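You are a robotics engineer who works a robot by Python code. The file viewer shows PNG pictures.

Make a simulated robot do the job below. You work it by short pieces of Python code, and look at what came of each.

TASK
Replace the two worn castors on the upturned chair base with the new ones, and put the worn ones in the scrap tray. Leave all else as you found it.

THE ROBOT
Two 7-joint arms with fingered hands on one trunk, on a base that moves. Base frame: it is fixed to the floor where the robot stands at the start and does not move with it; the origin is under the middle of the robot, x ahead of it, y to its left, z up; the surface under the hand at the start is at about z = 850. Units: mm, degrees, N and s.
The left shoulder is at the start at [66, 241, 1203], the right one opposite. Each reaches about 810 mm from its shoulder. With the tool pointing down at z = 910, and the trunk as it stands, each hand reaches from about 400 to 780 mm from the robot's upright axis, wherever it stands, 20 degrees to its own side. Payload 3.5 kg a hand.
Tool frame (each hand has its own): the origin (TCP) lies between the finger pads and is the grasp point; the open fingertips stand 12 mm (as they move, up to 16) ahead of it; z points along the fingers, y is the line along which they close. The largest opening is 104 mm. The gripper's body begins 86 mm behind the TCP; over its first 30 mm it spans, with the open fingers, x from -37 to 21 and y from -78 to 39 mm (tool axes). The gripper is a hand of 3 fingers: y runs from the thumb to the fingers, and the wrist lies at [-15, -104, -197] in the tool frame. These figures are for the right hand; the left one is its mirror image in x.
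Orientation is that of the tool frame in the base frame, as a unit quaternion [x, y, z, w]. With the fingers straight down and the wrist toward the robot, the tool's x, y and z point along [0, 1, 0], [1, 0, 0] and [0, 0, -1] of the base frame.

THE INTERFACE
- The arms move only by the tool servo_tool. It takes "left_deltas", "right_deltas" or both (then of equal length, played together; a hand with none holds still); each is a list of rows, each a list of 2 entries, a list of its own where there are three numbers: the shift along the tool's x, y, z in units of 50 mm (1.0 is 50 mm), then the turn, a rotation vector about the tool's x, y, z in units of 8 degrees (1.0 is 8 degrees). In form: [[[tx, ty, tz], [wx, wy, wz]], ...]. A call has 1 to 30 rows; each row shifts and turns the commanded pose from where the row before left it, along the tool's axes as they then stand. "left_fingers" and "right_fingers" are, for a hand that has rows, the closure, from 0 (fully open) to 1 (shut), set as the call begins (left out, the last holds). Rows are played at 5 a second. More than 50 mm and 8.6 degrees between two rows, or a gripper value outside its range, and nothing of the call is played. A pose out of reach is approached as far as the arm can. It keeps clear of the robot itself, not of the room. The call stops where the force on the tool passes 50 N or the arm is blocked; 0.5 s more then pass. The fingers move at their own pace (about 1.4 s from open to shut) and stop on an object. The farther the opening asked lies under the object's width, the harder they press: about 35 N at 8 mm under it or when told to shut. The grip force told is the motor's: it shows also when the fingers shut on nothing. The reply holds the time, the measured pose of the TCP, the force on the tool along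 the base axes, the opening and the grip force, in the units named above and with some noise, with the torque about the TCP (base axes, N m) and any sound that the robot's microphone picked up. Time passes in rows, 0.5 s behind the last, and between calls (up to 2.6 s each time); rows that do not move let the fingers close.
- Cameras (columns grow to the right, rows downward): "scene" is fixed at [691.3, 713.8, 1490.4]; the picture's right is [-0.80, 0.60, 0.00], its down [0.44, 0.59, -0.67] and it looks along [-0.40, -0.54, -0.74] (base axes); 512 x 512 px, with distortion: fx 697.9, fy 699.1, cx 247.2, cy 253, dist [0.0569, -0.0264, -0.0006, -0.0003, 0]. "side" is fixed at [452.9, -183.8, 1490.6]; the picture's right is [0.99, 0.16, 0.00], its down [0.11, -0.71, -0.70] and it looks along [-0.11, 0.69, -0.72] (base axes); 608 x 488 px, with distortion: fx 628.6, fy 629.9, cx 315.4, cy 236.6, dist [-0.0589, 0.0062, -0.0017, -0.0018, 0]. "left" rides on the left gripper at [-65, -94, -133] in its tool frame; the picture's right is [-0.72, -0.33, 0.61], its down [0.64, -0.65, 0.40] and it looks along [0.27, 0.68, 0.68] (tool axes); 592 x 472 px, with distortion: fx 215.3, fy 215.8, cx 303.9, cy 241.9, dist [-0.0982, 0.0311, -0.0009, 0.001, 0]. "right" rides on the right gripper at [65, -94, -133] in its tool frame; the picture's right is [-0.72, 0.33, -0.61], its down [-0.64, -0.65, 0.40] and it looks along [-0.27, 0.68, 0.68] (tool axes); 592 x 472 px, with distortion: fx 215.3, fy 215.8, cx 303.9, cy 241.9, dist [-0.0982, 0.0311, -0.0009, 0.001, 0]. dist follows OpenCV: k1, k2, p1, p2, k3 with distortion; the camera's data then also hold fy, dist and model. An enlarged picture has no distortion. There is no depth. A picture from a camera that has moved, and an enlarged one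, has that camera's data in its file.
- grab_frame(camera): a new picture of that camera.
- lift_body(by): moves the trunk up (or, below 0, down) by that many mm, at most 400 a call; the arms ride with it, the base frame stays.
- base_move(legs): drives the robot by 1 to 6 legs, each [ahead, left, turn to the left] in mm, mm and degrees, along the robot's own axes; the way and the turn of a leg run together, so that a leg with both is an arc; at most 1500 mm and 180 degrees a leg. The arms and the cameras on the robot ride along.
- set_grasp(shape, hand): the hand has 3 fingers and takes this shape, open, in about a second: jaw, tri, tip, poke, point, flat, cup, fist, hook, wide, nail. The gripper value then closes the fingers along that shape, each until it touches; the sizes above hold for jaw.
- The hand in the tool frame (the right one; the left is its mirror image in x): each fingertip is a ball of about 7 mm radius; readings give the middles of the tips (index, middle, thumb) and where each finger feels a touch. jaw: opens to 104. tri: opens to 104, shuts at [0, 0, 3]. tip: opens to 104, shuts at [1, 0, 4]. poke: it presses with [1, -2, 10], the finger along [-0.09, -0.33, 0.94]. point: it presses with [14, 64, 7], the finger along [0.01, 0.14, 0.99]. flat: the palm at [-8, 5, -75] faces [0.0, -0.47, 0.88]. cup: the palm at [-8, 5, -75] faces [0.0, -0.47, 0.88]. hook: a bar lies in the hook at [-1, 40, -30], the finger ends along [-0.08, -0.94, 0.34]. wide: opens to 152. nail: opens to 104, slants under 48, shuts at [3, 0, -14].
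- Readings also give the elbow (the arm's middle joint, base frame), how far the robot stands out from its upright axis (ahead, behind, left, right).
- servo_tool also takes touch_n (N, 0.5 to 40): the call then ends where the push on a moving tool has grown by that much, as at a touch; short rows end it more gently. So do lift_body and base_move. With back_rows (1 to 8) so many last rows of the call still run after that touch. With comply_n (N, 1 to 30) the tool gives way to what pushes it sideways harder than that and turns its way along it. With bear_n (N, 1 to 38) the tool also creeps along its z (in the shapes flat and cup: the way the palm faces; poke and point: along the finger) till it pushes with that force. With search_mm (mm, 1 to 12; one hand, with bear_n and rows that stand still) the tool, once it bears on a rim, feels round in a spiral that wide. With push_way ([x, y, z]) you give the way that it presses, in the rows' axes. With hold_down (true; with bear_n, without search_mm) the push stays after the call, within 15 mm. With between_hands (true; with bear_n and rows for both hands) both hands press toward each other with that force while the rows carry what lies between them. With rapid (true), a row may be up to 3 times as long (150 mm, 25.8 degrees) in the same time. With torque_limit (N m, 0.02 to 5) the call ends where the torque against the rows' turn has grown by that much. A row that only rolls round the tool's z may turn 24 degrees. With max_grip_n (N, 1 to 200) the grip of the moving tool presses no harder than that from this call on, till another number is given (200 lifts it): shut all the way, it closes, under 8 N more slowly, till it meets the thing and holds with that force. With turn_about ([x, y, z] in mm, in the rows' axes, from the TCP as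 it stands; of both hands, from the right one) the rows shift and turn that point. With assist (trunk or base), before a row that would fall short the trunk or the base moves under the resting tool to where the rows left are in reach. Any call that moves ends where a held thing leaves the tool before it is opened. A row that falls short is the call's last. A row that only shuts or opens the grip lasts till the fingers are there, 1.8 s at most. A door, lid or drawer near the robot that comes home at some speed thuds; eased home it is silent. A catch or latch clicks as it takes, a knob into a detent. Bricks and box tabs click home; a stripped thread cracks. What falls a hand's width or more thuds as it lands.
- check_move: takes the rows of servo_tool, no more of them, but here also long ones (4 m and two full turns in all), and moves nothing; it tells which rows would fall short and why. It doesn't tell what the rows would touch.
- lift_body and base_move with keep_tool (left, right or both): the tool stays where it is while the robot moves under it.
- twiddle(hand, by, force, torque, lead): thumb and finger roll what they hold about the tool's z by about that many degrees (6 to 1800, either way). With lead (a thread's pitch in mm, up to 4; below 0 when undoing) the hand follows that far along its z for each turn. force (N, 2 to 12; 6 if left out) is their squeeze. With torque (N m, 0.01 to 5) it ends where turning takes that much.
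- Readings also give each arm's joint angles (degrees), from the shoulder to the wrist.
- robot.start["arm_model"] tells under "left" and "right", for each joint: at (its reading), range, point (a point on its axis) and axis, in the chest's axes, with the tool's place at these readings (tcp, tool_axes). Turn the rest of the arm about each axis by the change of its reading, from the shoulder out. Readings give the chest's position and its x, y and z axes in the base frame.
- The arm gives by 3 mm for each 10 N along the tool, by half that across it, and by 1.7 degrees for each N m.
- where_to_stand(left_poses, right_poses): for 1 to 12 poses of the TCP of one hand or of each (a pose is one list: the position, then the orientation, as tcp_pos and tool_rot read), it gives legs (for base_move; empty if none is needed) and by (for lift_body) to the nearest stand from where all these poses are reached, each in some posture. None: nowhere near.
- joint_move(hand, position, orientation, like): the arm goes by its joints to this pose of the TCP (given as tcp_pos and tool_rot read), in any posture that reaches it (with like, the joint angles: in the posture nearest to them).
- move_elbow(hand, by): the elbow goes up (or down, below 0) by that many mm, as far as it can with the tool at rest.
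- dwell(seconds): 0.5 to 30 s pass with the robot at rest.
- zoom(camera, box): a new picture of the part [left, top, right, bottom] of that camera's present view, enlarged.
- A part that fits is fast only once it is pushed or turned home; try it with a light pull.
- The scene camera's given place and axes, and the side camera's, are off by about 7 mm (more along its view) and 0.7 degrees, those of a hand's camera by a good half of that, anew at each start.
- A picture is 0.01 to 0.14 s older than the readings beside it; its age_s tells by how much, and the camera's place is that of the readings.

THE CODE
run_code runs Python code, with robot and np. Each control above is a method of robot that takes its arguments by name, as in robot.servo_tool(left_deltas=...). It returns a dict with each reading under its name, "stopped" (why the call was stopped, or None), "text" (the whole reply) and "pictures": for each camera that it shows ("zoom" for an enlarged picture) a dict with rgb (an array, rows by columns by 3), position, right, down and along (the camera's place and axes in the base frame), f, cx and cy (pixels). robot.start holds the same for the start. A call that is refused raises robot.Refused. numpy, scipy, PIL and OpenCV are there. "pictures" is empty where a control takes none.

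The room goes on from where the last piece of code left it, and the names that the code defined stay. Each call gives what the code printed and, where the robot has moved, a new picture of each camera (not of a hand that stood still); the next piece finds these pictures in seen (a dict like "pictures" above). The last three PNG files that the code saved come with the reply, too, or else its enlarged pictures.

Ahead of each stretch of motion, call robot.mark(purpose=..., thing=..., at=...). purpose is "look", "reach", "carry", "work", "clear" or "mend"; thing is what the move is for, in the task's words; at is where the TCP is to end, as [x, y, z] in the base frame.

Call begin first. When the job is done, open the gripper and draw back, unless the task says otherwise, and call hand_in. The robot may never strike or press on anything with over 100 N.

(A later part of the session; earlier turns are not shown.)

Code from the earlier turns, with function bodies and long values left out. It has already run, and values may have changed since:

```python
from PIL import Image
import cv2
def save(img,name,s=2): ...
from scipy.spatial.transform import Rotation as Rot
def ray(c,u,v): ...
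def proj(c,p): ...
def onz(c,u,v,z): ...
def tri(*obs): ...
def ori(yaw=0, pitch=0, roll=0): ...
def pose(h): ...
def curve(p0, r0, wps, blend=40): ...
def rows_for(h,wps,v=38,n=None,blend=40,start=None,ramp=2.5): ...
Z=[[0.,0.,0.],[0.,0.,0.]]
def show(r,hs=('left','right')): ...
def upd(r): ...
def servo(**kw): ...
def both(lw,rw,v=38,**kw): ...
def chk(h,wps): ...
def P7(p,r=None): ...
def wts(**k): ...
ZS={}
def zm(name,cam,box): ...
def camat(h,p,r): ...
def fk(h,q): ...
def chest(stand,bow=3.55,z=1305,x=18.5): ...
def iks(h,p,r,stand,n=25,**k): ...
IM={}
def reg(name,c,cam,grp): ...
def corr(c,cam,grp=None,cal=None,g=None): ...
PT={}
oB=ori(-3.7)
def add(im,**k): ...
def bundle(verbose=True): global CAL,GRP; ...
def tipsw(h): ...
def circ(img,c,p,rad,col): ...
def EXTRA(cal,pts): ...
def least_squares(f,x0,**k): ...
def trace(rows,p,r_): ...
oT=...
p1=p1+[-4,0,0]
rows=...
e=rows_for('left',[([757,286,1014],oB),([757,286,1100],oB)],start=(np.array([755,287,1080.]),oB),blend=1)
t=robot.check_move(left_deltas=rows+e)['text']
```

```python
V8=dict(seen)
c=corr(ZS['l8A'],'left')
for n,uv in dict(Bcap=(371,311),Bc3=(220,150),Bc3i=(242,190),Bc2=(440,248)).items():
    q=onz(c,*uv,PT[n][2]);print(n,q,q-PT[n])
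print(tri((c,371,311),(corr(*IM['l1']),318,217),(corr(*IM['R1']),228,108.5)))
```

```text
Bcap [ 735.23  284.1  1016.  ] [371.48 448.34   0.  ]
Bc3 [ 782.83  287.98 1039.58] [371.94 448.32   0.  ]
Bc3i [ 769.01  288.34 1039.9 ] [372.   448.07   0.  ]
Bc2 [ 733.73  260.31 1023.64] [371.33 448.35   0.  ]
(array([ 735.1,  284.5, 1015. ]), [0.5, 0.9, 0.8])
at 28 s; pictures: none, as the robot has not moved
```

```python
robot.mark(purpose='reach',thing='far worn castor',at=[762.5,286,1016])
r=servo(left_deltas=rows_for('left',[([762.5,286,1016],oB)],v=16),left_fingers=0.28)
if not r['stopped']:
    r=servo(left_deltas=[Z,Z],left_fingers=1.0)
    if len(r.get('left_touch',[]))>=2 and not r['stopped']:
        robot.mark(purpose='work',thing='far worn castor',at=[762.5,286,1038])
        r=servo(left_deltas=[[[0,0,-3/50],[0,0,0]]]*7,touch_n=40)
zm('l9A','left',[255,210,385,340]);
```

```text
t 29.1 stopped: None
left [761.9, 287.0, 1017.5] rot [ 0.   0.  -3.6] F [0.5, 0.3, 0.2] T [0.03, -0.01, -0.02] open 71.7 grip 0.1 elbow [430.2, 460.8, 1257.2] q [76.5, 61.8, -81.4, 76.2, 57.9, -53.4, 46.0]
right [387.6, -405.8, 1009.3] rot [ 0.   0.2 -3.6] F [0.4, -0.5, 0.0] T [0.0, -0.02, -0.02] open 83.3 grip 0.1 elbow [20.0, -433.6, 1299.9] q [95.9, 61.1, -111.3, 96.6, -105.5, 35.6, -156.9]
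   left_fingertips: [[-6.8, 45.0, 3.9], [11.8, 43.8, 3.8], [0.2, -44.4, 2.8]]
   right_fingertips: [[6.1, 47.7, 3.9], [-10.4, 47.8, 3.8], [-0.6, -48.5, 3.3]]
   left joints allow a turn about the tool's z of: [60.0, -80.0]
   robot x, y, heading: [33.4, 100.8, -24.9]
   chest position: [55.9, 91.4, 1303.9]
   stops so far: 1
t 31.6 stopped: None
left [761.4, 288.8, 1017.0] rot [-0.1  0.2 -3.2] F [0.5, 2.0, 0.7] T [0.03, 0.09, 0.19] open 30.8 grip 35.0 elbow [427.9, 460.9, 1258.7] q [76.5, 61.8, -81.4, 76.2, 57.8, -53.6, 46.3]
right [387.7, -405.6, 1009.4] rot [ 0.   0.2 -3.6] F [0.4, 0.2, 1.1] T [0.0, 0.0, 0.04] open 83.3 grip 0.0 elbow [20.0, -433.6, 1299.9] q [95.9, 61.1, -111.3, 96.6, -105.5, 35.6, -156.9]
   left_mean force: [0.05, 0.39, 0.12]
   left_fingertips: [[-9.4, 19.6, 4.3], [9.3, 20.8, 4.0], [-0.7, -31.9, 3.3]]
   left_touch: [[-9.4, 16.3, 4.4], [9.9, 16.1, 4.2], [-0.7, -28.0, 2.4]]
   right_mean force: [-0.23, 0.1, -0.01]
   right_fingertips: [[6.1, 47.7, 3.9], [-10.4, 47.8, 3.8], [-0.6, -48.5, 3.3]]
   left joints allow a turn about the tool's z of: [60.0, -80.0]
   robot x, y, heading: [33.5, 100.8, -24.9]
   chest position: [56.0, 91.7, 1303.9]
   stops so far: 1
t 33.7 stopped: None
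left [763.0, 285.9, 1039.3] rot [-0.2 -0.2 -3.8] F [1.1, 0.9, 0.6] T [0.0, -0.08, 0.02] open 28.1 grip 35.0 elbow [427.0, 465.9, 1261.5] q [78.2, 62.6, -80.2, 77.7, 58.6, -55.8, 45.0]
right [387.4, -405.9, 1009.1] rot [ 0.   0.2 -3.6] F [0.1, -0.7, -0.2] T [-0.01, -0.03, -0.01] open 83.3 grip 0.1 elbow [20.0, -433.6, 1299.9] q [95.9, 61.0, -111.3, 96.6, -105.5, 35.6, -156.9]
   left_fingertips: [[0.7, 19.8, 3.8], [10.9, 20.0, 4.2], [-0.5, -33.2, 2.9]]
   left_touch: [[0.7, 15.8, 4.1], [9.9, 15.8, 3.5], [-1.0, -28.0, 2.7]]
   right_fingertips: [[6.1, 47.7, 3.9], [-10.4, 47.8, 3.8], [-0.6, -48.5, 3.3]]
   left joints allow a turn about the tool's z of: [60.0, -90.0]
   robot x, y, heading: [33.5, 100.8, -24.9]
   chest position: [55.7, 91.3, 1304.0]
   heard: pop
   stops so far: 1
at 34 s; pictures: scene, left, side, l9A.png
```

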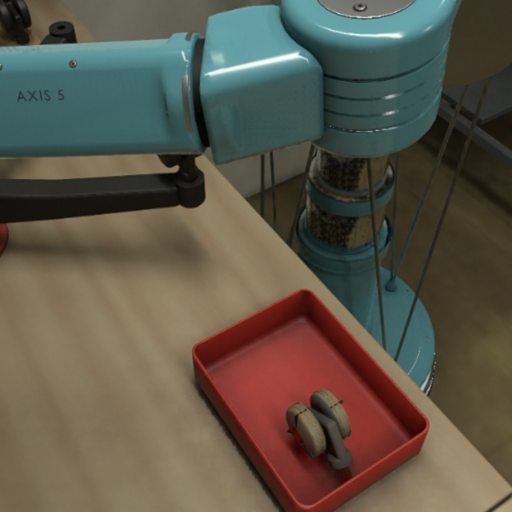

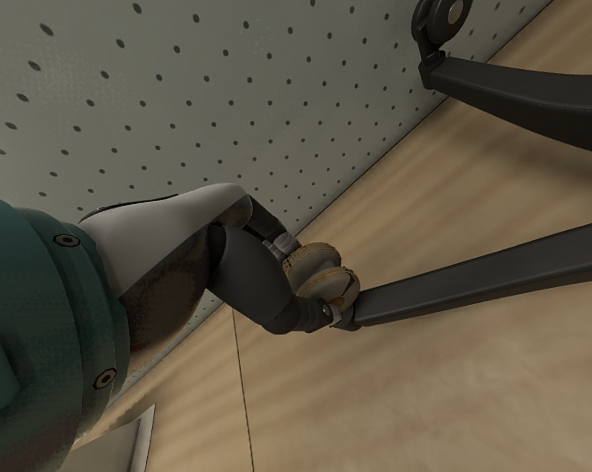

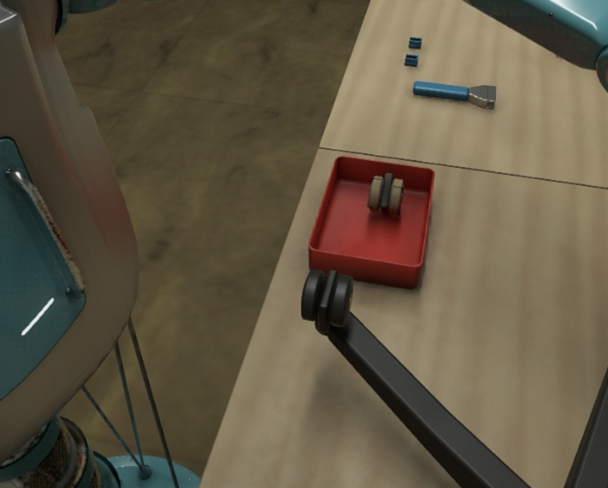

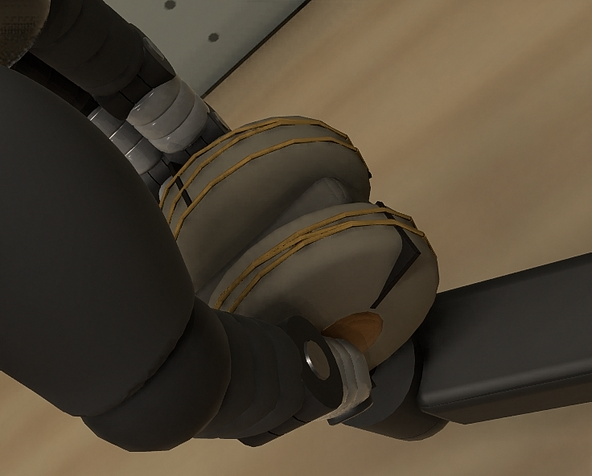

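```python
p0,_=pose('left')
for rl in(30,22,15):
    oT=ori(-3.7,roll=rl)
    rows=rows_for('left',[([p0[0],p0[1],1095],oB),([560,400,1040],ori(-3.7,roll=4)),([432,407,950],oT),([432,407,912],oT)],v=38,blend=50,start=(p0,oB),ramp=4.5)
    t=robot.check_move(left_deltas=rows)['text'];print(rl,len(rows),t)
    if 'every row' in t: break
print(trace(rows,p0,oB))
if 'every row' in t:
    robot.mark(purpose='carry',thing='far worn castor to the scrap tray',at=[432,407,892])
    r=servo(left_deltas=rows)
    if not r['stopped']:
        r=servo(left_deltas=rows_for('left',[([432,407,877],oT)],v=5,start=(np.array([432,407,912.]),oT),ramp=1),touch_n=3)
```

```text
30 17 left hand would fall short: row 14 (row 14: joint 4 at its end (1 is at the shoulder); short by 28.0 mm and 5.0 degrees; another posture of the arm reaches the last pose; with assist the robot looks for a place from which the rows are in reach)
left fingertips at the last pose, as now bent (base frame): [[452.0, 409.0, 907.0], [452.0, 420.0, 913.0], [399.0, 412.0, 907.0]]
22 17 left hand would fall short: row 14 (row 14: joint 4 at its end (1 is at the shoulder); short by 20.0 mm and 2.0 degrees; another posture of the arm reaches the last pose; with assist the robot looks for a place from which the rows are in reach)
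left fingertips at the last pose, as now bent (base frame): [[452.0, 409.0, 906.0], [452.0, 420.0, 911.0], [399.0, 411.0, 907.0]]
15 17 every row is in reach
left fingertips at the last pose, as now bent (base frame): [[452.0, 408.0, 906.0], [452.0, 420.0, 909.0], [399.0, 411.0, 907.0]]
[[763.0, 286.0, 1047.0], [763.0, 286.0, 1064.0], [760.0, 288.0, 1083.0], [742.0, 298.0, 1089.0], [711.0, 315.0, 1081.0], [680.0, 333.0, 1072.0], [649.0, 350.0, 1064.0], [618.0, 367.0, 1056.0], [587.0, 384.0, 1047.0], [557.0, 396.0, 1034.0], [527.0, 402.0, 1016.0], [497.0, 403.0, 996.0], [467.0, 405.0, 975.0], [441.0, 406.0, 956.0], [432.0, 407.0, 936.0], [432.0, 407.0, 920.0], [432.0, 407.0, 912.0]]
t 37.5 stopped: None
left [432.6, 408.1, 910.4] rot [15.2 -0.4 -3.8] F [-0.7, 0.5, 0.3] T [-0.02, 0.0, 0.0] open 27.8 grip 35.1 elbow [287.3, 584.0, 1293.0] q [58.7, 97.3, -115.1, 139.8, -3.5, -67.5, 98.5]
right [387.7, -405.9, 1009.3] rot [ 0.   0.2 -3.6] F [0.4, 0.0, 0.4] T [0.04, -0.02, -0.03] open 83.3 grip 0.0 elbow [21.0, -434.5, 1301.9] q [99.5, 61.1, -114.4, 97.4, -104.5, 35.3, -156.4]
   left_fingertips: [[0.7, 19.8, 3.8], [10.9, 20.0, 4.2], [1.6, -32.2, 3.5]]
   left_touch: [[0.6, 16.1, 3.7], [11.2, 15.6, 4.1], [2.1, -28.0, 2.7]]
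   right_fingertips: [[6.1, 47.7, 3.9], [-10.4, 47.8, 3.8], [-0.6, -48.5, 3.3]]
   left joints allow a turn about the tool's z of: [50.0, -80.0]
   robot x, y, heading: [33.4, 100.8, -24.9]
   chest position: [56.1, 90.9, 1296.4]
   stops so far: 1
t 38.9 stopped: stopped in row 5 (left hand): the force on the tool changed by as much as was asked; the commanded pose now lies on the row's line, as far along as the tool got
left [431.6, 408.9, 894.6] rot [14.9 -0.7 -3.7] F [-1.2, 0.0, 0.5] T [0.0, 0.0, -0.01] open 28.0 grip 35.3 elbow [300.7, 576.2, 1284.1] q [57.3, 94.6, -116.5, 137.1, -6.2, -67.3, 101.9]
right [387.3, -405.9, 1009.2] rot [ 0.   0.2 -3.6] F [-0.4, 0.1, 1.0] T [0.01, 0.0, 0.01] open 83.3 grip 0.0 elbow [21.0, -434.5, 1301.9] q [99.5, 61.1, -114.4, 97.4, -104.5, 35.3, -156.4]
   left_fingertips: [[0.7, 19.8, 3.8], [10.9, 20.0, 4.2], [2.7, -33.0, 3.5]]
   left_touch: [[0.3, 16.3, 4.1], [11.5, 16.3, 4.3], [3.0, -28.1, 3.2]]
   right_fingertips: [[6.1, 47.7, 3.9], [-10.4, 47.8, 3.8], [-0.6, -48.5, 3.3]]
   left joints allow a turn about the tool's z of: [50.0, -80.0]
   robot x, y, heading: [33.4, 100.8, -24.9]
   chest position: [55.8, 90.8, 1296.4]
   stops so far: 1
   stopped in row 5 (left hand): the force on the tool changed by as much as was asked; the commanded pose now lies on the row's line, as far along as the tool got
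at 39 s; pictures: scene, left, side
```

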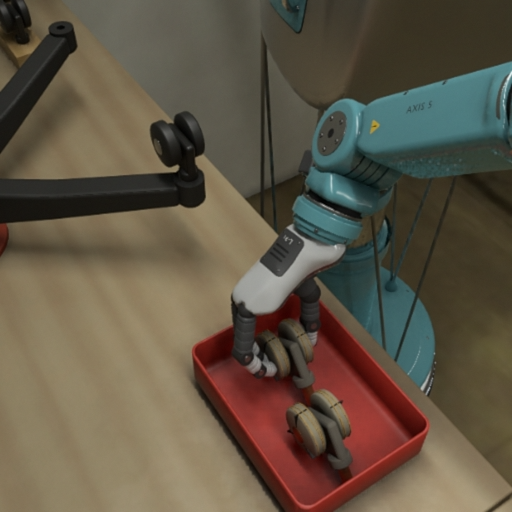

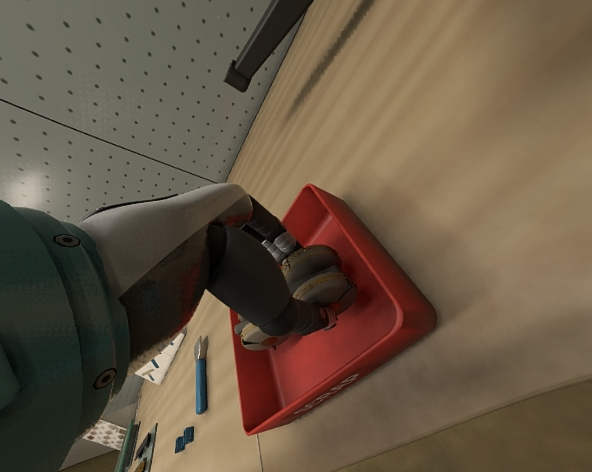

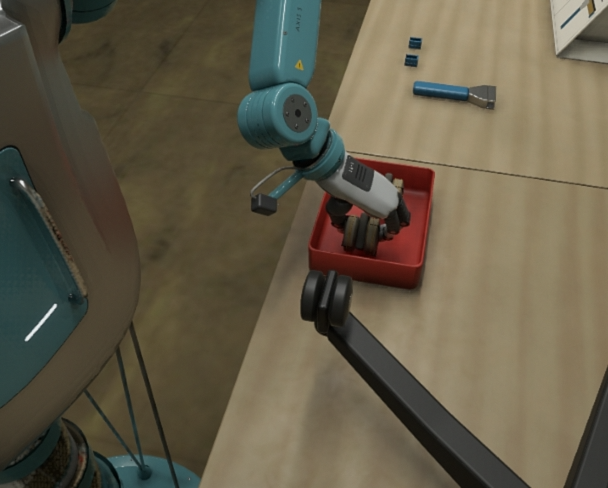

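```python
zm('s9','scene',[225,295,345,415])
robot.mark(purpose='clear',thing='far worn castor in the scrap tray',at=[540,470,1085])
p1,r1=pose('left')
r=servo(left_deltas=rows_for('left',[(p1+[-4,0,0],r1)],n=3,ramp=1),left_fingers=0.45)
p1,r1=pose('left')
rows=rows_for('left',[(p1+[2,0,55],r1),([540,470,1085],oB)],v=38,blend=40,ramp=3)
t=robot.check_move(left_deltas=rows)['text'];print(t)
if 'every row' in t: r=servo(left_deltas=rows)
```

```text
t 40.0 stopped: None
left [427.5, 409.6, 893.9] rot [14.9 -0.7 -3.7] F [-0.6, -0.5, 0.5] T [0.0, 0.05, 0.01] open 52.8 grip 0.1 elbow [297.3, 577.5, 1282.4] q [56.9, 94.7, -116.8, 137.7, -7.0, -67.9, 102.4]
right [387.5, -405.9, 1009.3] rot [ 0.   0.2 -3.6] F [0.0, 0.1, 0.4] T [0.05, 0.01, 0.02] open 83.3 grip 0.0 elbow [21.0, -434.5, 1301.9] q [99.5, 61.1, -114.4, 97.4, -104.5, 35.3, -156.4]
   left_fingertips: [[-2.5, 30.0, 3.7], [11.0, 31.9, 3.4], [1.9, -39.0, 2.5]]
   right_fingertips: [[6.1, 47.7, 3.9], [-10.4, 47.8, 3.8], [-0.6, -48.5, 3.3]]
   left joints allow a turn about the tool's z of: [50.0, -80.0]
   robot x, y, heading: [33.4, 100.8, -24.9]
   chest position: [56.0, 90.9, 1296.4]
   stops so far: 1
left hand would fall short: row 3 (row 3: joint 4 at its end (1 is at the shoulder); short by 21.0 mm and 1.0 degrees; another posture of the arm reaches the last pose; with assist the robot looks for a place from which the rows are in reach)
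left fingertips at the last pose, as now bent (base frame): [[572.0, 464.0, 1082.0], [573.0, 477.0, 1082.0], [502.0, 473.0, 1083.0]]
at 40 s; pictures: scene, left, side, s9.png
```

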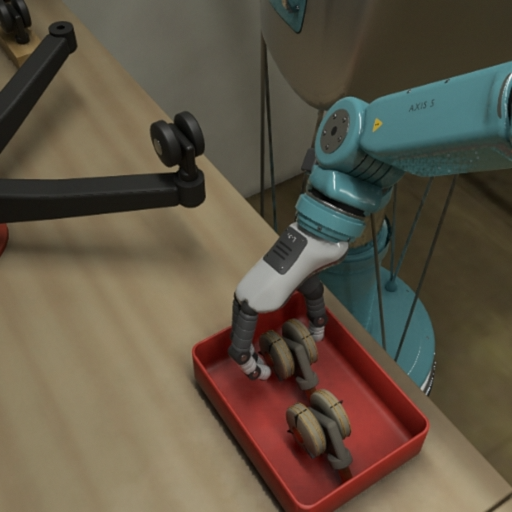

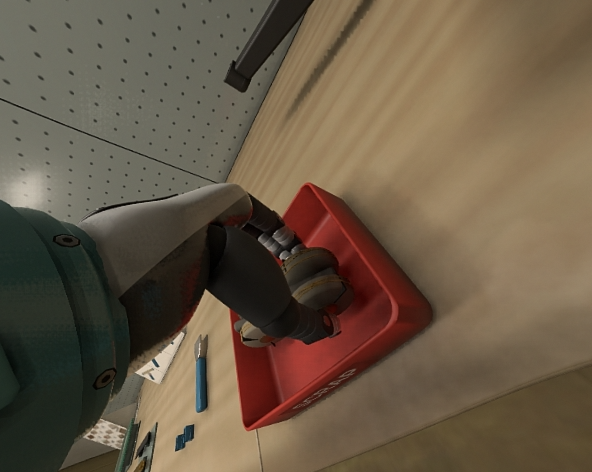

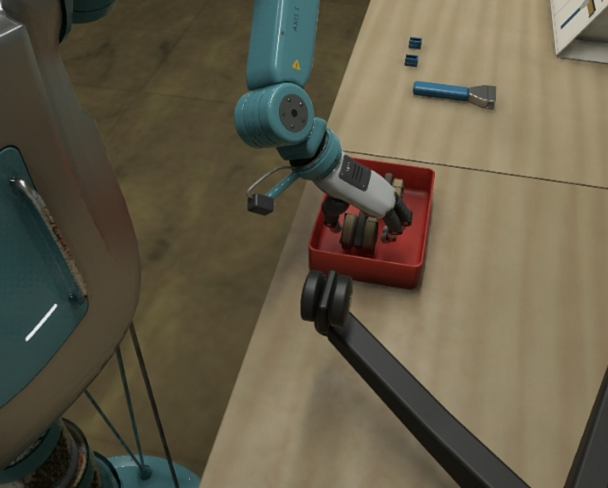

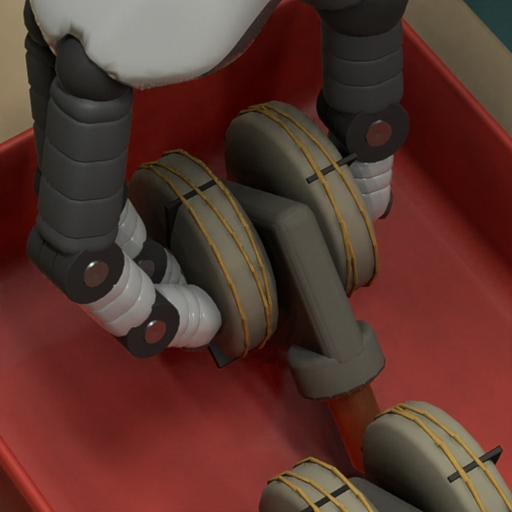

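```python
oN=ori(-3.3)
p1,r1=pose('left')
lrows=rows_for('left',[(p1+[3,6,45],ori(-3.7,roll=5)),([540,470,1085],oB)],v=36,blend=35,ramp=3.5)
rrows=rows_for('right',[([395.5,-405.5,916],oN)],n=len(lrows),ramp=3.5)
t=robot.check_move(left_deltas=lrows,right_deltas=rrows)['text'];print(len(lrows),t)
pN=np.array([395.5,-405.5,916])
e=rows_for('right',[([395.5,-405.5,1000],oN),([392,-300,1075],oN),([390,-160,1075],oN),([390,-160,1010],oN)],start=(pN,oN),v=40)
print(robot.check_move(right_deltas=rrows+e)['text'])
if 'every row' in t:
    robot.mark(purpose='reach',thing='first new castor',at=[395.5,-405.5,916])
    r=servo(left_deltas=lrows,right_deltas=rrows)
    zm('r10N','right',[190,200,330,370]);zm('l10A','left',[270,20,420,170])
```

```text
10 every row is in reach
left fingertips at the last pose, as now bent (base frame): [[572.0, 464.0, 1082.0], [573.0, 477.0, 1082.0], [502.0, 473.0, 1083.0]]
right fingertips at the last pose, as now bent (base frame): [[444.0, -402.0, 912.0], [443.0, -419.0, 912.0], [347.0, -403.0, 913.0]]
every row is in reach
right fingertips at the last pose, as now bent (base frame): [[438.0, -157.0, 1006.0], [437.0, -174.0, 1006.0], [342.0, -157.0, 1007.0]]
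t 42.4 stopped: None
left [541.2, 466.3, 1086.6] rot [ 0.2  0.1 -3.9] F [0.2, 0.6, -0.5] T [0.01, 0.0, -0.02] open 56.9 grip 0.1 elbow [222.5, 562.7, 1447.2] q [33.2, 126.4, -62.5, 124.0, 66.9, -21.8, 54.2]
right [395.6, -404.9, 917.0] rot [ 0.   0.2 -3.6] F [0.8, -0.1, -0.6] T [-0.01, 0.01, 0.0] open 83.3 grip 0.0 elbow [53.9, -422.4, 1263.0] q [85.3, 53.3, -115.4, 85.4, -112.7, 22.8, -151.5]
   left_fingertips: [[-6.1, 34.9, 3.6], [10.2, 35.5, 3.7], [0.4, -36.7, 3.5]]
   right_fingertips: [[6.1, 47.7, 3.9], [-10.4, 47.8, 3.8], [-0.6, -48.5, 3.3]]
   left joints allow a turn about the tool's z of: [0.0, -90.0]
   right joints allow a turn about the tool's z of: [150.0, 0.0]
   robot x, y, heading: [33.4, 100.8, -24.9]
   chest position: [54.9, 92.1, 1305.9]
   stops so far: 1
at 42 s; pictures: scene, right, left, side, r10N.png, l10A.png
```

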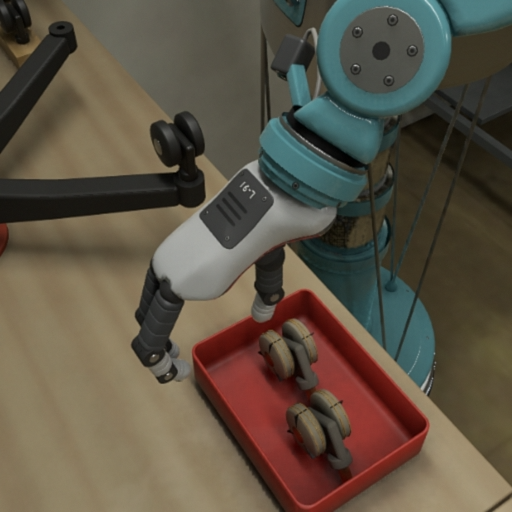

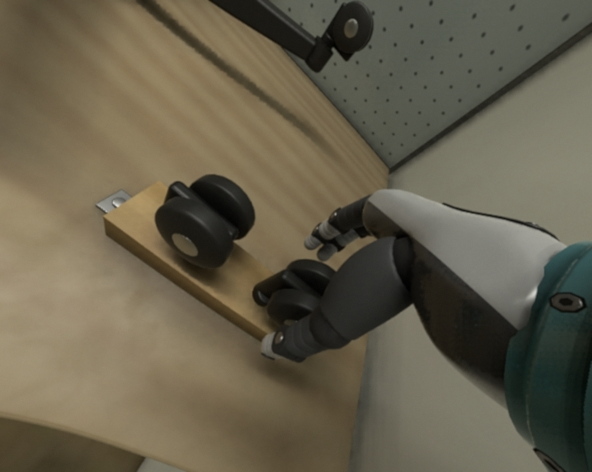

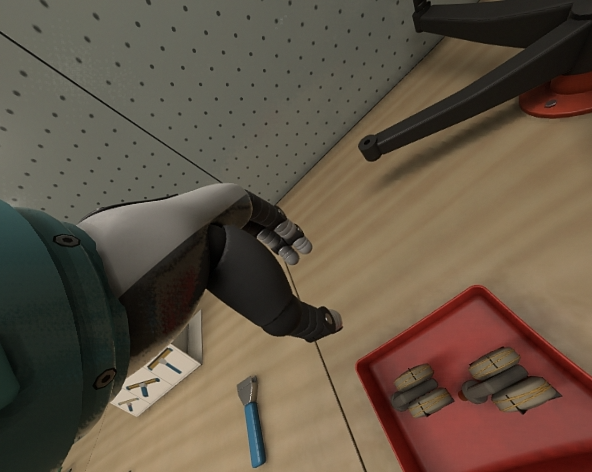

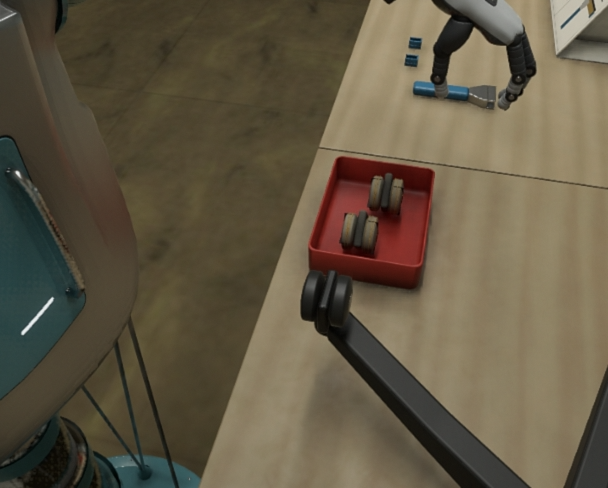

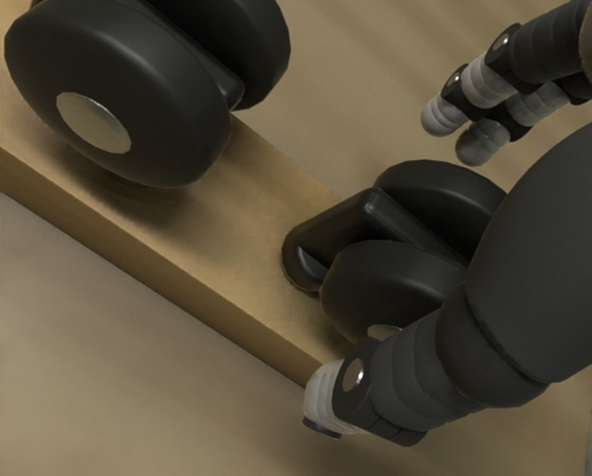

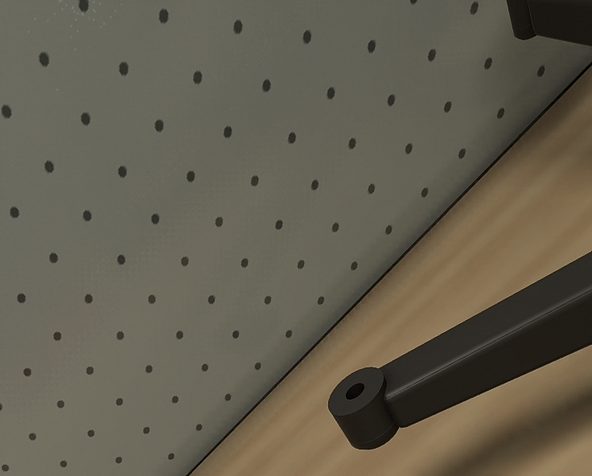

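```python
V10=dict(seen)
G=dict(s=20.,zc=-35.,hc=7.,ls=22.,rs=5.3)
tt=np.linspace(0,2*np.pi,48)
def ringx(x,r): return np.stack([x+0*tt,r*np.cos(tt),r*np.sin(tt)],1)
def ringz(y,z,r): return np.stack([r*np.cos(tt),y+r*np.sin(tt),z+0*tt],1)
def model(stem=True,sock=False):
    L_=[ringx(-22.7,8.3),ringx(-20,25),ringx(-11,25),ringx(11,25),ringx(20,25),ringz(G['s'],G['zc'],11),ringz(G['s'],G['zc']+G['hc'],11)]
    if stem: L_+=[ringz(G['s'],G['zc']-G['ls']+3,G['rs']),np.array([[0,G['s'],G['zc']],[0,G['s'],G['zc']-G['ls']]])]
    if sock: L_+=[ringz(G['s'],G['zc']-.5,17)]
    return L_
def draw(img,c,lines,p=np.zeros(3),R=Rot.identity(),col=(0,255,0)):
    for l in lines:
        q=proj(c,R.apply(l)+p)
        if np.abs(q).max()<1e4: cv2.polylines(img,[np.int32(q*16)],False,col,1,cv2.LINE_AA,4)
def br(c,g=0.6): return (255*(c['rgb']/255.)**g).astype(np.uint8).copy()
Rz=lambda a:Rot.from_euler('z',a,degrees=True)
cB=PT['Bcap']+Rz(-3.5).apply([23.2,0,0]);cN2=PT['N2cap']+Rz(-3.3).apply([23.2,0,0]);cN1=PT['N1cap']+Rz(-3.3).apply([23.2,0,0])
outs=[]
for k,ps in(('l3B',[cB]),('r3B',[cB]),('l4N',[cN1,cN2]),('r10N',[cN1,cN2])):
    c=corr(ZS[k],{'l':'left','r':'right'}[k[0]]);img=br(c)
    for p in ps: draw(img,c,model(False,k[-1]=='B'),p,Rz(-3.4))
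    outs.append(img)
Image.fromarray(np.vstack([np.hstack(outs[:2]),np.hstack(outs[2:])])).save('t.png')
```

```text
at 42 s; pictures: t.png
```

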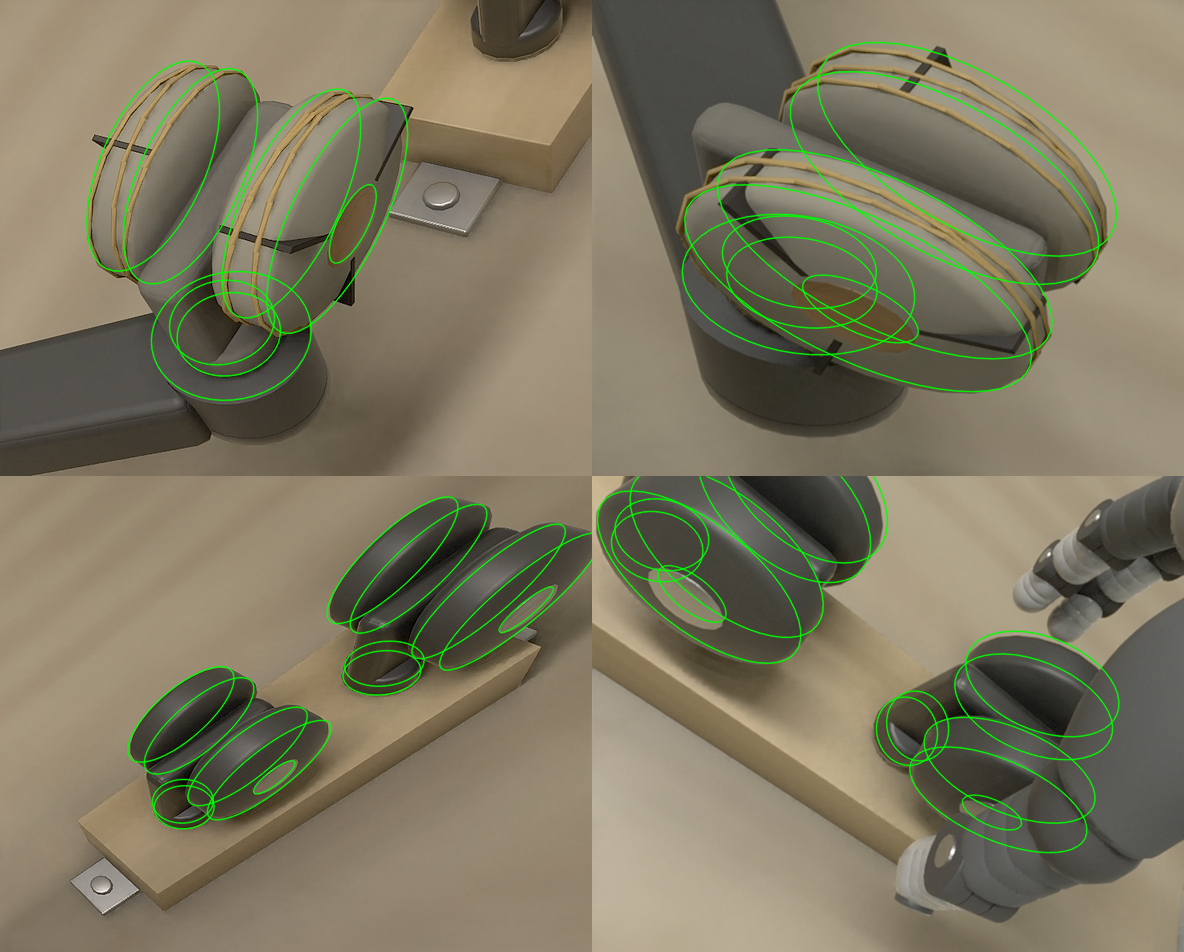

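```python
r=servo(right_deltas=[Z,Z],right_fingers=1.0,max_grip_n=16)
zm('r11N','right',[235,215,345,345])
if not r['stopped'] and len(r.get('right_touch',[]))>=2:
    robot.mark(purpose='carry',thing='first new castor to the near socket',at=[388,-157,1052])
    r=servo(right_deltas=[[[0,0,-d/50],[0,0,0]] for d in(3,5,5,5,5,5,5,5)],touch_n=15)
    zm('r12N','right',[235,215,345,345])
```

```text
t 45.0 stopped: None
left [541.1, 466.6, 1086.6] rot [ 0.2  0.  -3.9] F [0.0, -0.1, 0.8] T [0.01, 0.01, 0.0] open 56.9 grip 0.0 elbow [222.5, 562.7, 1447.2] q [33.3, 126.3, -62.6, 124.0, 66.8, -21.8, 54.3]
right [395.5, -406.4, 916.3] rot [ 0.   0.2 -3.6] F [0.2, -0.3, 0.1] T [0.0, 0.03, 0.05] open 35.6 grip 16.1 elbow [52.2, -422.8, 1262.6] q [85.4, 53.3, -115.4, 85.5, -112.7, 22.9, -151.4]
   left_mean force: [0.09, 0.06, 0.0]
   left_fingertips: [[-6.1, 34.9, 3.6], [10.2, 35.5, 3.7], [0.4, -36.7, 3.5]]
   right_mean force: [0.02, -0.03, 0.0]
   right_fingertips: [[5.6, 20.6, 4.2], [-10.6, 19.3, 4.3], [-0.2, -34.5, 3.5]]
   right_touch: [[5.8, 14.8, 3.9], [-10.8, 16.8, 4.2], [-0.9, -28.2, 2.9]]
   right joints allow a turn about the tool's z of: [150.0, 0.0]
   robot x, y, heading: [33.4, 100.8, -24.9]
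   chest position: [54.7, 92.2, 1305.9]
   stops so far: 1
t 46.9 stopped: None
left [541.2, 466.5, 1086.6] rot [ 0.2  0.  -3.9] F [0.3, -0.6, -0.2] T [0.01, 0.02, -0.02] open 56.9 grip 0.0 elbow [222.5, 562.7, 1447.2] q [33.3, 126.3, -62.6, 124.0, 66.8, -21.8, 54.3]
right [395.6, -405.4, 955.1] rot [ 0.1  0.1 -3.2] F [0.4, -0.3, -1.6] T [-0.03, -0.01, -0.01] open 35.2 grip 16.3 elbow [41.8, -428.8, 1281.8] q [90.2, 56.1, -114.6, 90.0, -109.1, 27.4, -154.5]
   left_fingertips: [[-6.1, 34.9, 3.6], [10.2, 35.5, 3.7], [0.4, -36.7, 3.5]]
   right_fingertips: [[5.6, 20.6, 4.2], [-10.6, 19.3, 4.3], [-0.2, -34.5, 3.5]]
   right_touch: [[5.6, 14.7, 4.0], [-11.2, 15.4, 4.1], [0.0, -28.6, 2.5]]
   right joints allow a turn about the tool's z of: [150.0, 0.0]
   robot x, y, heading: [33.4, 100.8, -24.9]
   chest position: [54.8, 92.1, 1305.9]
   stops so far: 1
at 47 s; pictures: scene, right, side, r11N.png, r12N.png
```

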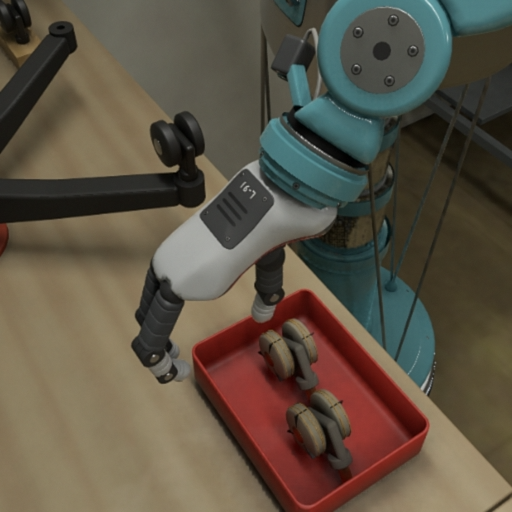

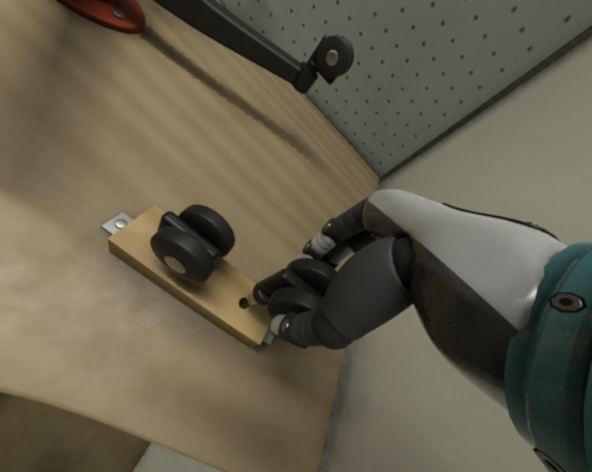

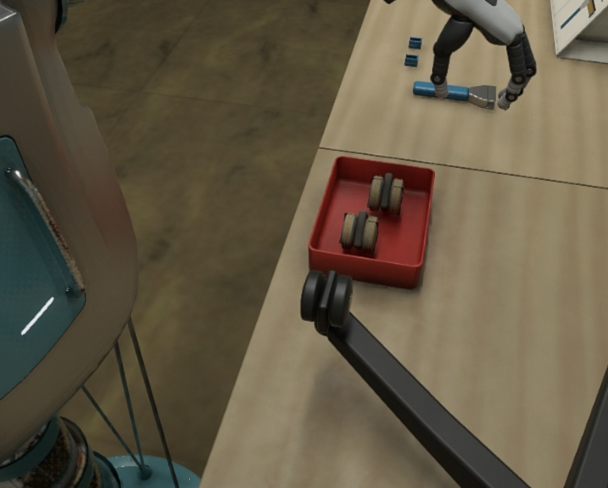

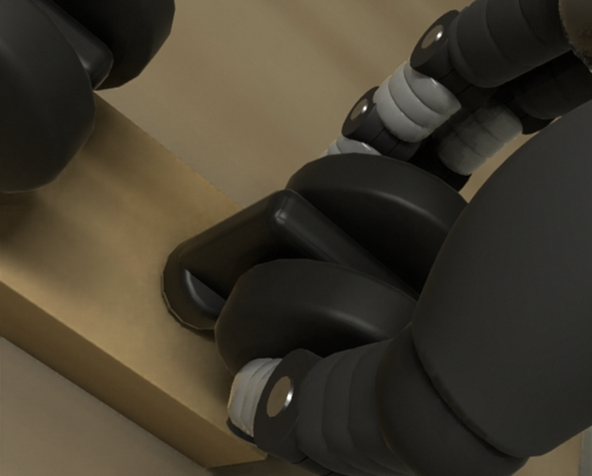

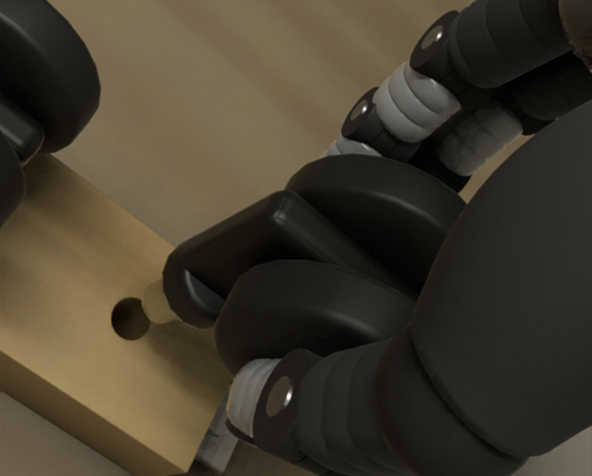

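```python
pR,rR=pose('right')
c=corr(ZS['r12N'],'right');h=onz(c,131,318.5,879.5);print('hole',h,'tool',rR.inv().apply(h-pR))
STEM=rR.inv().apply(h-pR)
zm('s12','scene',[20,0,110,90])
cs=corr(ZS['s12'],'scene');c1=corr(ZS['s2'],'scene');c7=corr(ZS['s7B'],'scene')
sB0=cB+Rz(-3.5).apply([0,20,-36]);print('socket B at first',sB0,proj(c1,sB0),'now',onz(c7,347,155,980))
img=br(c1);draw(img,c1,[ringz(0,0,17)],sB0);img2=br(cs);draw(img2,cs,[ringz(0,0,17),ringz(0,0,5.6)],onz(c7,347,155,980))
Image.fromarray(np.hstack([img,img2])).save('t.png')
```

```text
hole [ 389.94 -390.21  879.5 ] tool [14.75 -6.38 75.63]
socket B at first [ 388.12 -145.7   980.  ] [336.25 142.63] now [ 388.54 -139.05  980.  ]
at 47 s; pictures: s12.png, t.png
```

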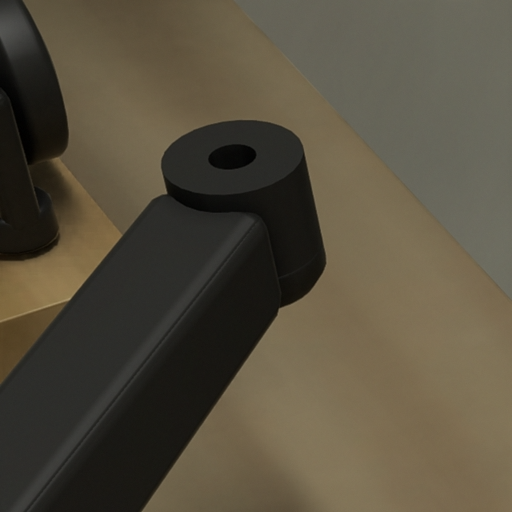

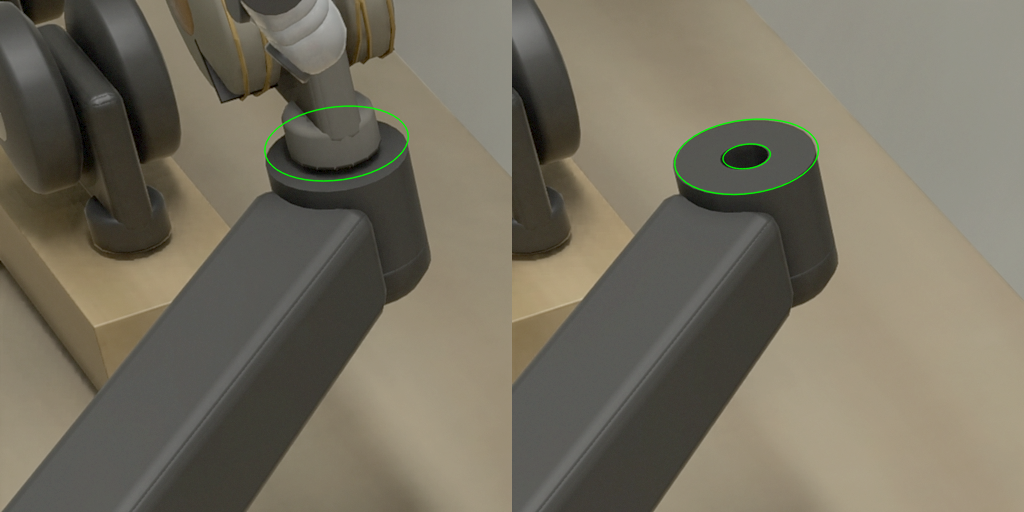

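```python
rows=rows_for('right',[([395.5,-403,1030],oN),([393,-260,1075],oN),([392,-157.5,1066],oN),([392,-157.5,1055.3],oN)],v=34,blend=45,ramp=3.5)
t=robot.check_move(right_deltas=rows)['text'];print(t,trace(rows,*pose('right')))
if 'every row' in t:
    r=servo(right_deltas=rows)
    zm('r13','right',[235,215,345,345]);zm('s13','scene',[20,0,110,90])
```

```text
every row is in reach
right fingertips at the last pose, as now bent (base frame): [[413.0, -153.0, 1050.0], [412.0, -170.0, 1050.0], [358.0, -156.0, 1051.0]] [[396.0, -405.0, 964.0], [396.0, -405.0, 983.0], [395.0, -402.0, 1009.0], [395.0, -387.0, 1031.0], [395.0, -359.0, 1044.0], [394.0, -329.0, 1053.0], [394.0, -298.0, 1063.0], [393.0, -266.0, 1070.0], [393.0, -235.0, 1072.0], [392.0, -202.0, 1070.0], [392.0, -175.0, 1067.0], [392.0, -158.0, 1064.0], [392.0, -158.0, 1055.0]]
t 49.9 stopped: None
left [541.3, 466.3, 1086.7] rot [ 0.2  0.  -3.9] F [-0.7, 0.9, 0.0] T [-0.01, 0.01, 0.0] open 56.9 grip 0.0 elbow [225.0, 561.9, 1445.1] q [33.0, 127.0, -62.1, 124.1, 67.9, -21.4, 53.7]
right [391.9, -157.7, 1053.8] rot [-0.2  0.  -3.5] F [0.1, 0.0, -0.9] T [0.04, -0.03, 0.02] open 35.0 grip 16.0 elbow [132.5, -390.1, 1323.7] q [99.7, 37.8, -107.2, 124.9, -131.3, 64.4, -101.4]
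   left_fingertips: [[-6.1, 34.9, 3.6], [10.2, 35.5, 3.7], [0.4, -36.7, 3.5]]
   right_fingertips: [[5.6, 20.6, 4.2], [-10.6, 19.3, 4.3], [-0.2, -34.5, 3.5]]
   right_touch: [[5.9, 14.7, 3.9], [-10.4, 15.1, 3.1], [-0.2, -28.6, 3.1]]
   right joints allow a turn about the tool's z of: [310.0, -40.0]
   robot x, y, heading: [33.4, 100.7, -24.9]
   chest position: [56.4, 90.3, 1302.7]
   stops so far: 1
at 50 s; pictures: scene, right, side, r13.png, s13.png
```

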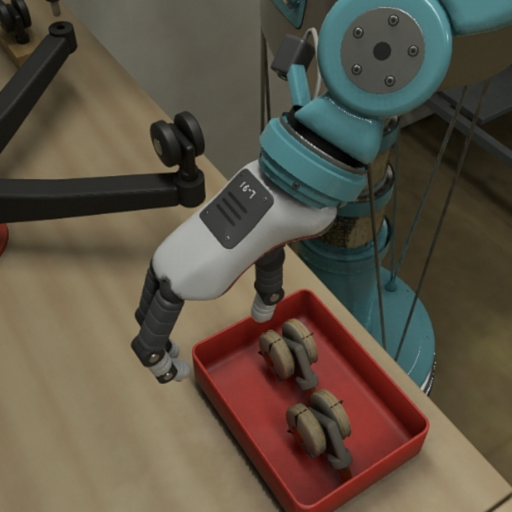

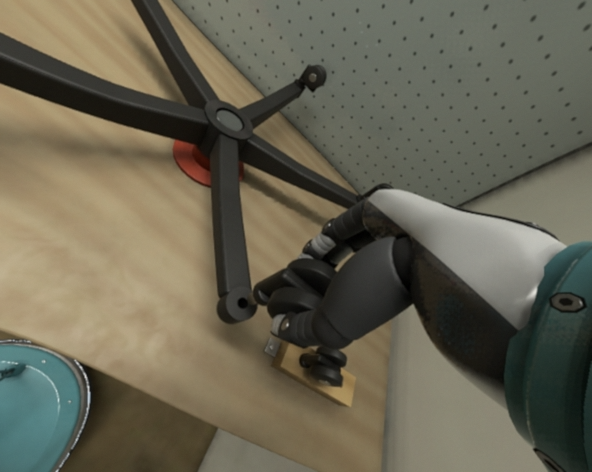

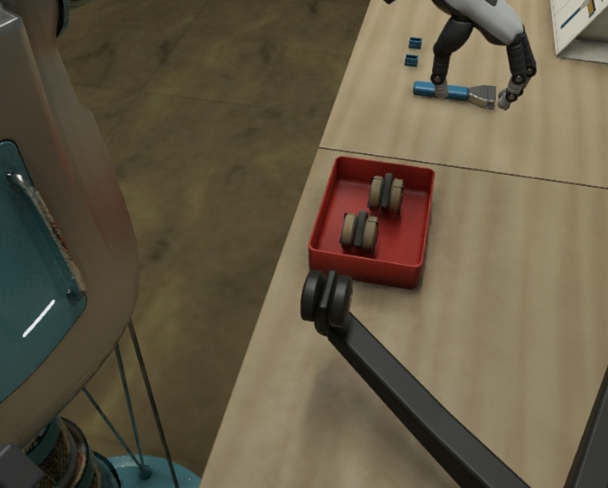

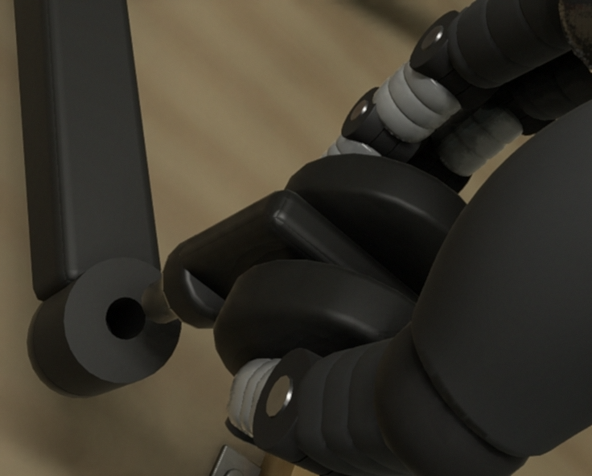

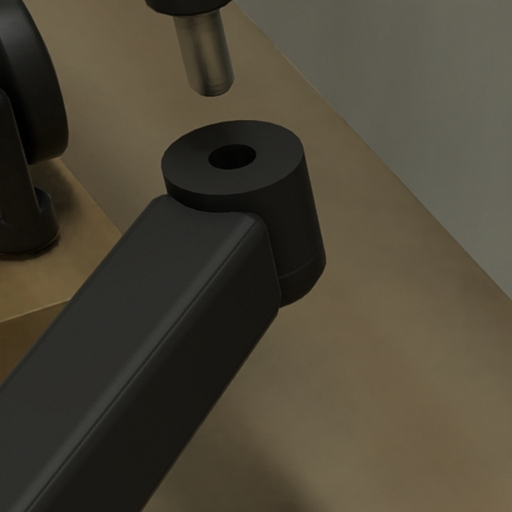

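```python
pR,rR=pose('right')
c=corr(ZS['r13'],'right');h=onz(c,126,318.5,979.7)
stemxy=pR+rR.apply(STEM)
print('hole',h,'stem axis',stemxy,'err',h-stemxy)
cs=corr(ZS['s13'],'scene')
print('tri hole',tri((c,126,318.5),(cs,232.5,156.5)),'tri tip',tri((c,159,303),(cs,215.5,86)))
print('vertical in scene',proj(cs,onz(cs,232.5,156.5,980)+[[0,0,0],[0,0,18],[0,0,38]]))
```

```text
hole [ 386.26 -142.54  979.7 ] stem axis [ 386.43 -142.8   978.13] err [-0.16  0.26  1.57]
tri hole (array([ 387.3, -143.3,  977.3]), [0.2, 0.2]) tri tip (array([ 387.7, -143.8,  995.9]), [0.1, 0.1])
vertical in scene [[232.5  156.5 ]
 [217.16  87.64]
 [199.6    8.8 ]]
at 50 s; pictures: none, as the robot has not moved
```

```python
robot.mark(purpose='work',thing='first new castor into the near socket',at=[391.7,-157.4,1015])
pR,rR=pose('right')
r=servo(right_deltas=rows_for('right',[(pR+[-0.25,0.35,-10],oN),(pR+[-0.25,0.35,-41],oN)],v=3.5,ramp=1,blend=1),touch_n=6)
zm('r14','right',[235,215,345,345]);zm('s14','scene',[20,0,110,90]);
```

```text
t 52.6 stopped: None
left [540.2, 468.5, 1085.1] rot [ 0.2  0.  -3.9] F [-0.2, -0.5, 0.4] T [-0.02, -0.01, 0.0] open 56.9 grip 0.1 elbow [223.4, 564.9, 1449.8] q [33.3, 126.3, -62.6, 124.0, 66.7, -21.8, 54.4]
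right [392.2, -156.4, 1014.1] rot [-0.1 -0.1 -3.2] F [-0.6, -0.4, 2.1] T [0.02, 0.02, 0.0] open 34.7 grip 16.3 elbow [136.6, -385.8, 1297.4] q [94.3, 36.6, -110.4, 122.4, -138.9, 61.8, -99.3]
   left_fingertips: [[-6.1, 34.9, 3.6], [10.2, 35.5, 3.7], [0.4, -36.7, 3.5]]
   right_fingertips: [[6.4, 19.0, 3.7], [-10.6, 19.3, 4.3], [-0.2, -34.5, 3.5]]
   right_touch: [[5.6, 15.1, 4.4], [-10.8, 14.7, 4.5], [-0.2, -28.7, 3.4]]
   right joints allow a turn about the tool's z of: [310.0, -40.0]
   robot x, y, heading: [33.4, 100.8, -24.9]
   chest position: [55.0, 92.2, 1306.5]
   stops so far: 1
at 53 s; pictures: scene, right, side, r14.png, s14.png
```

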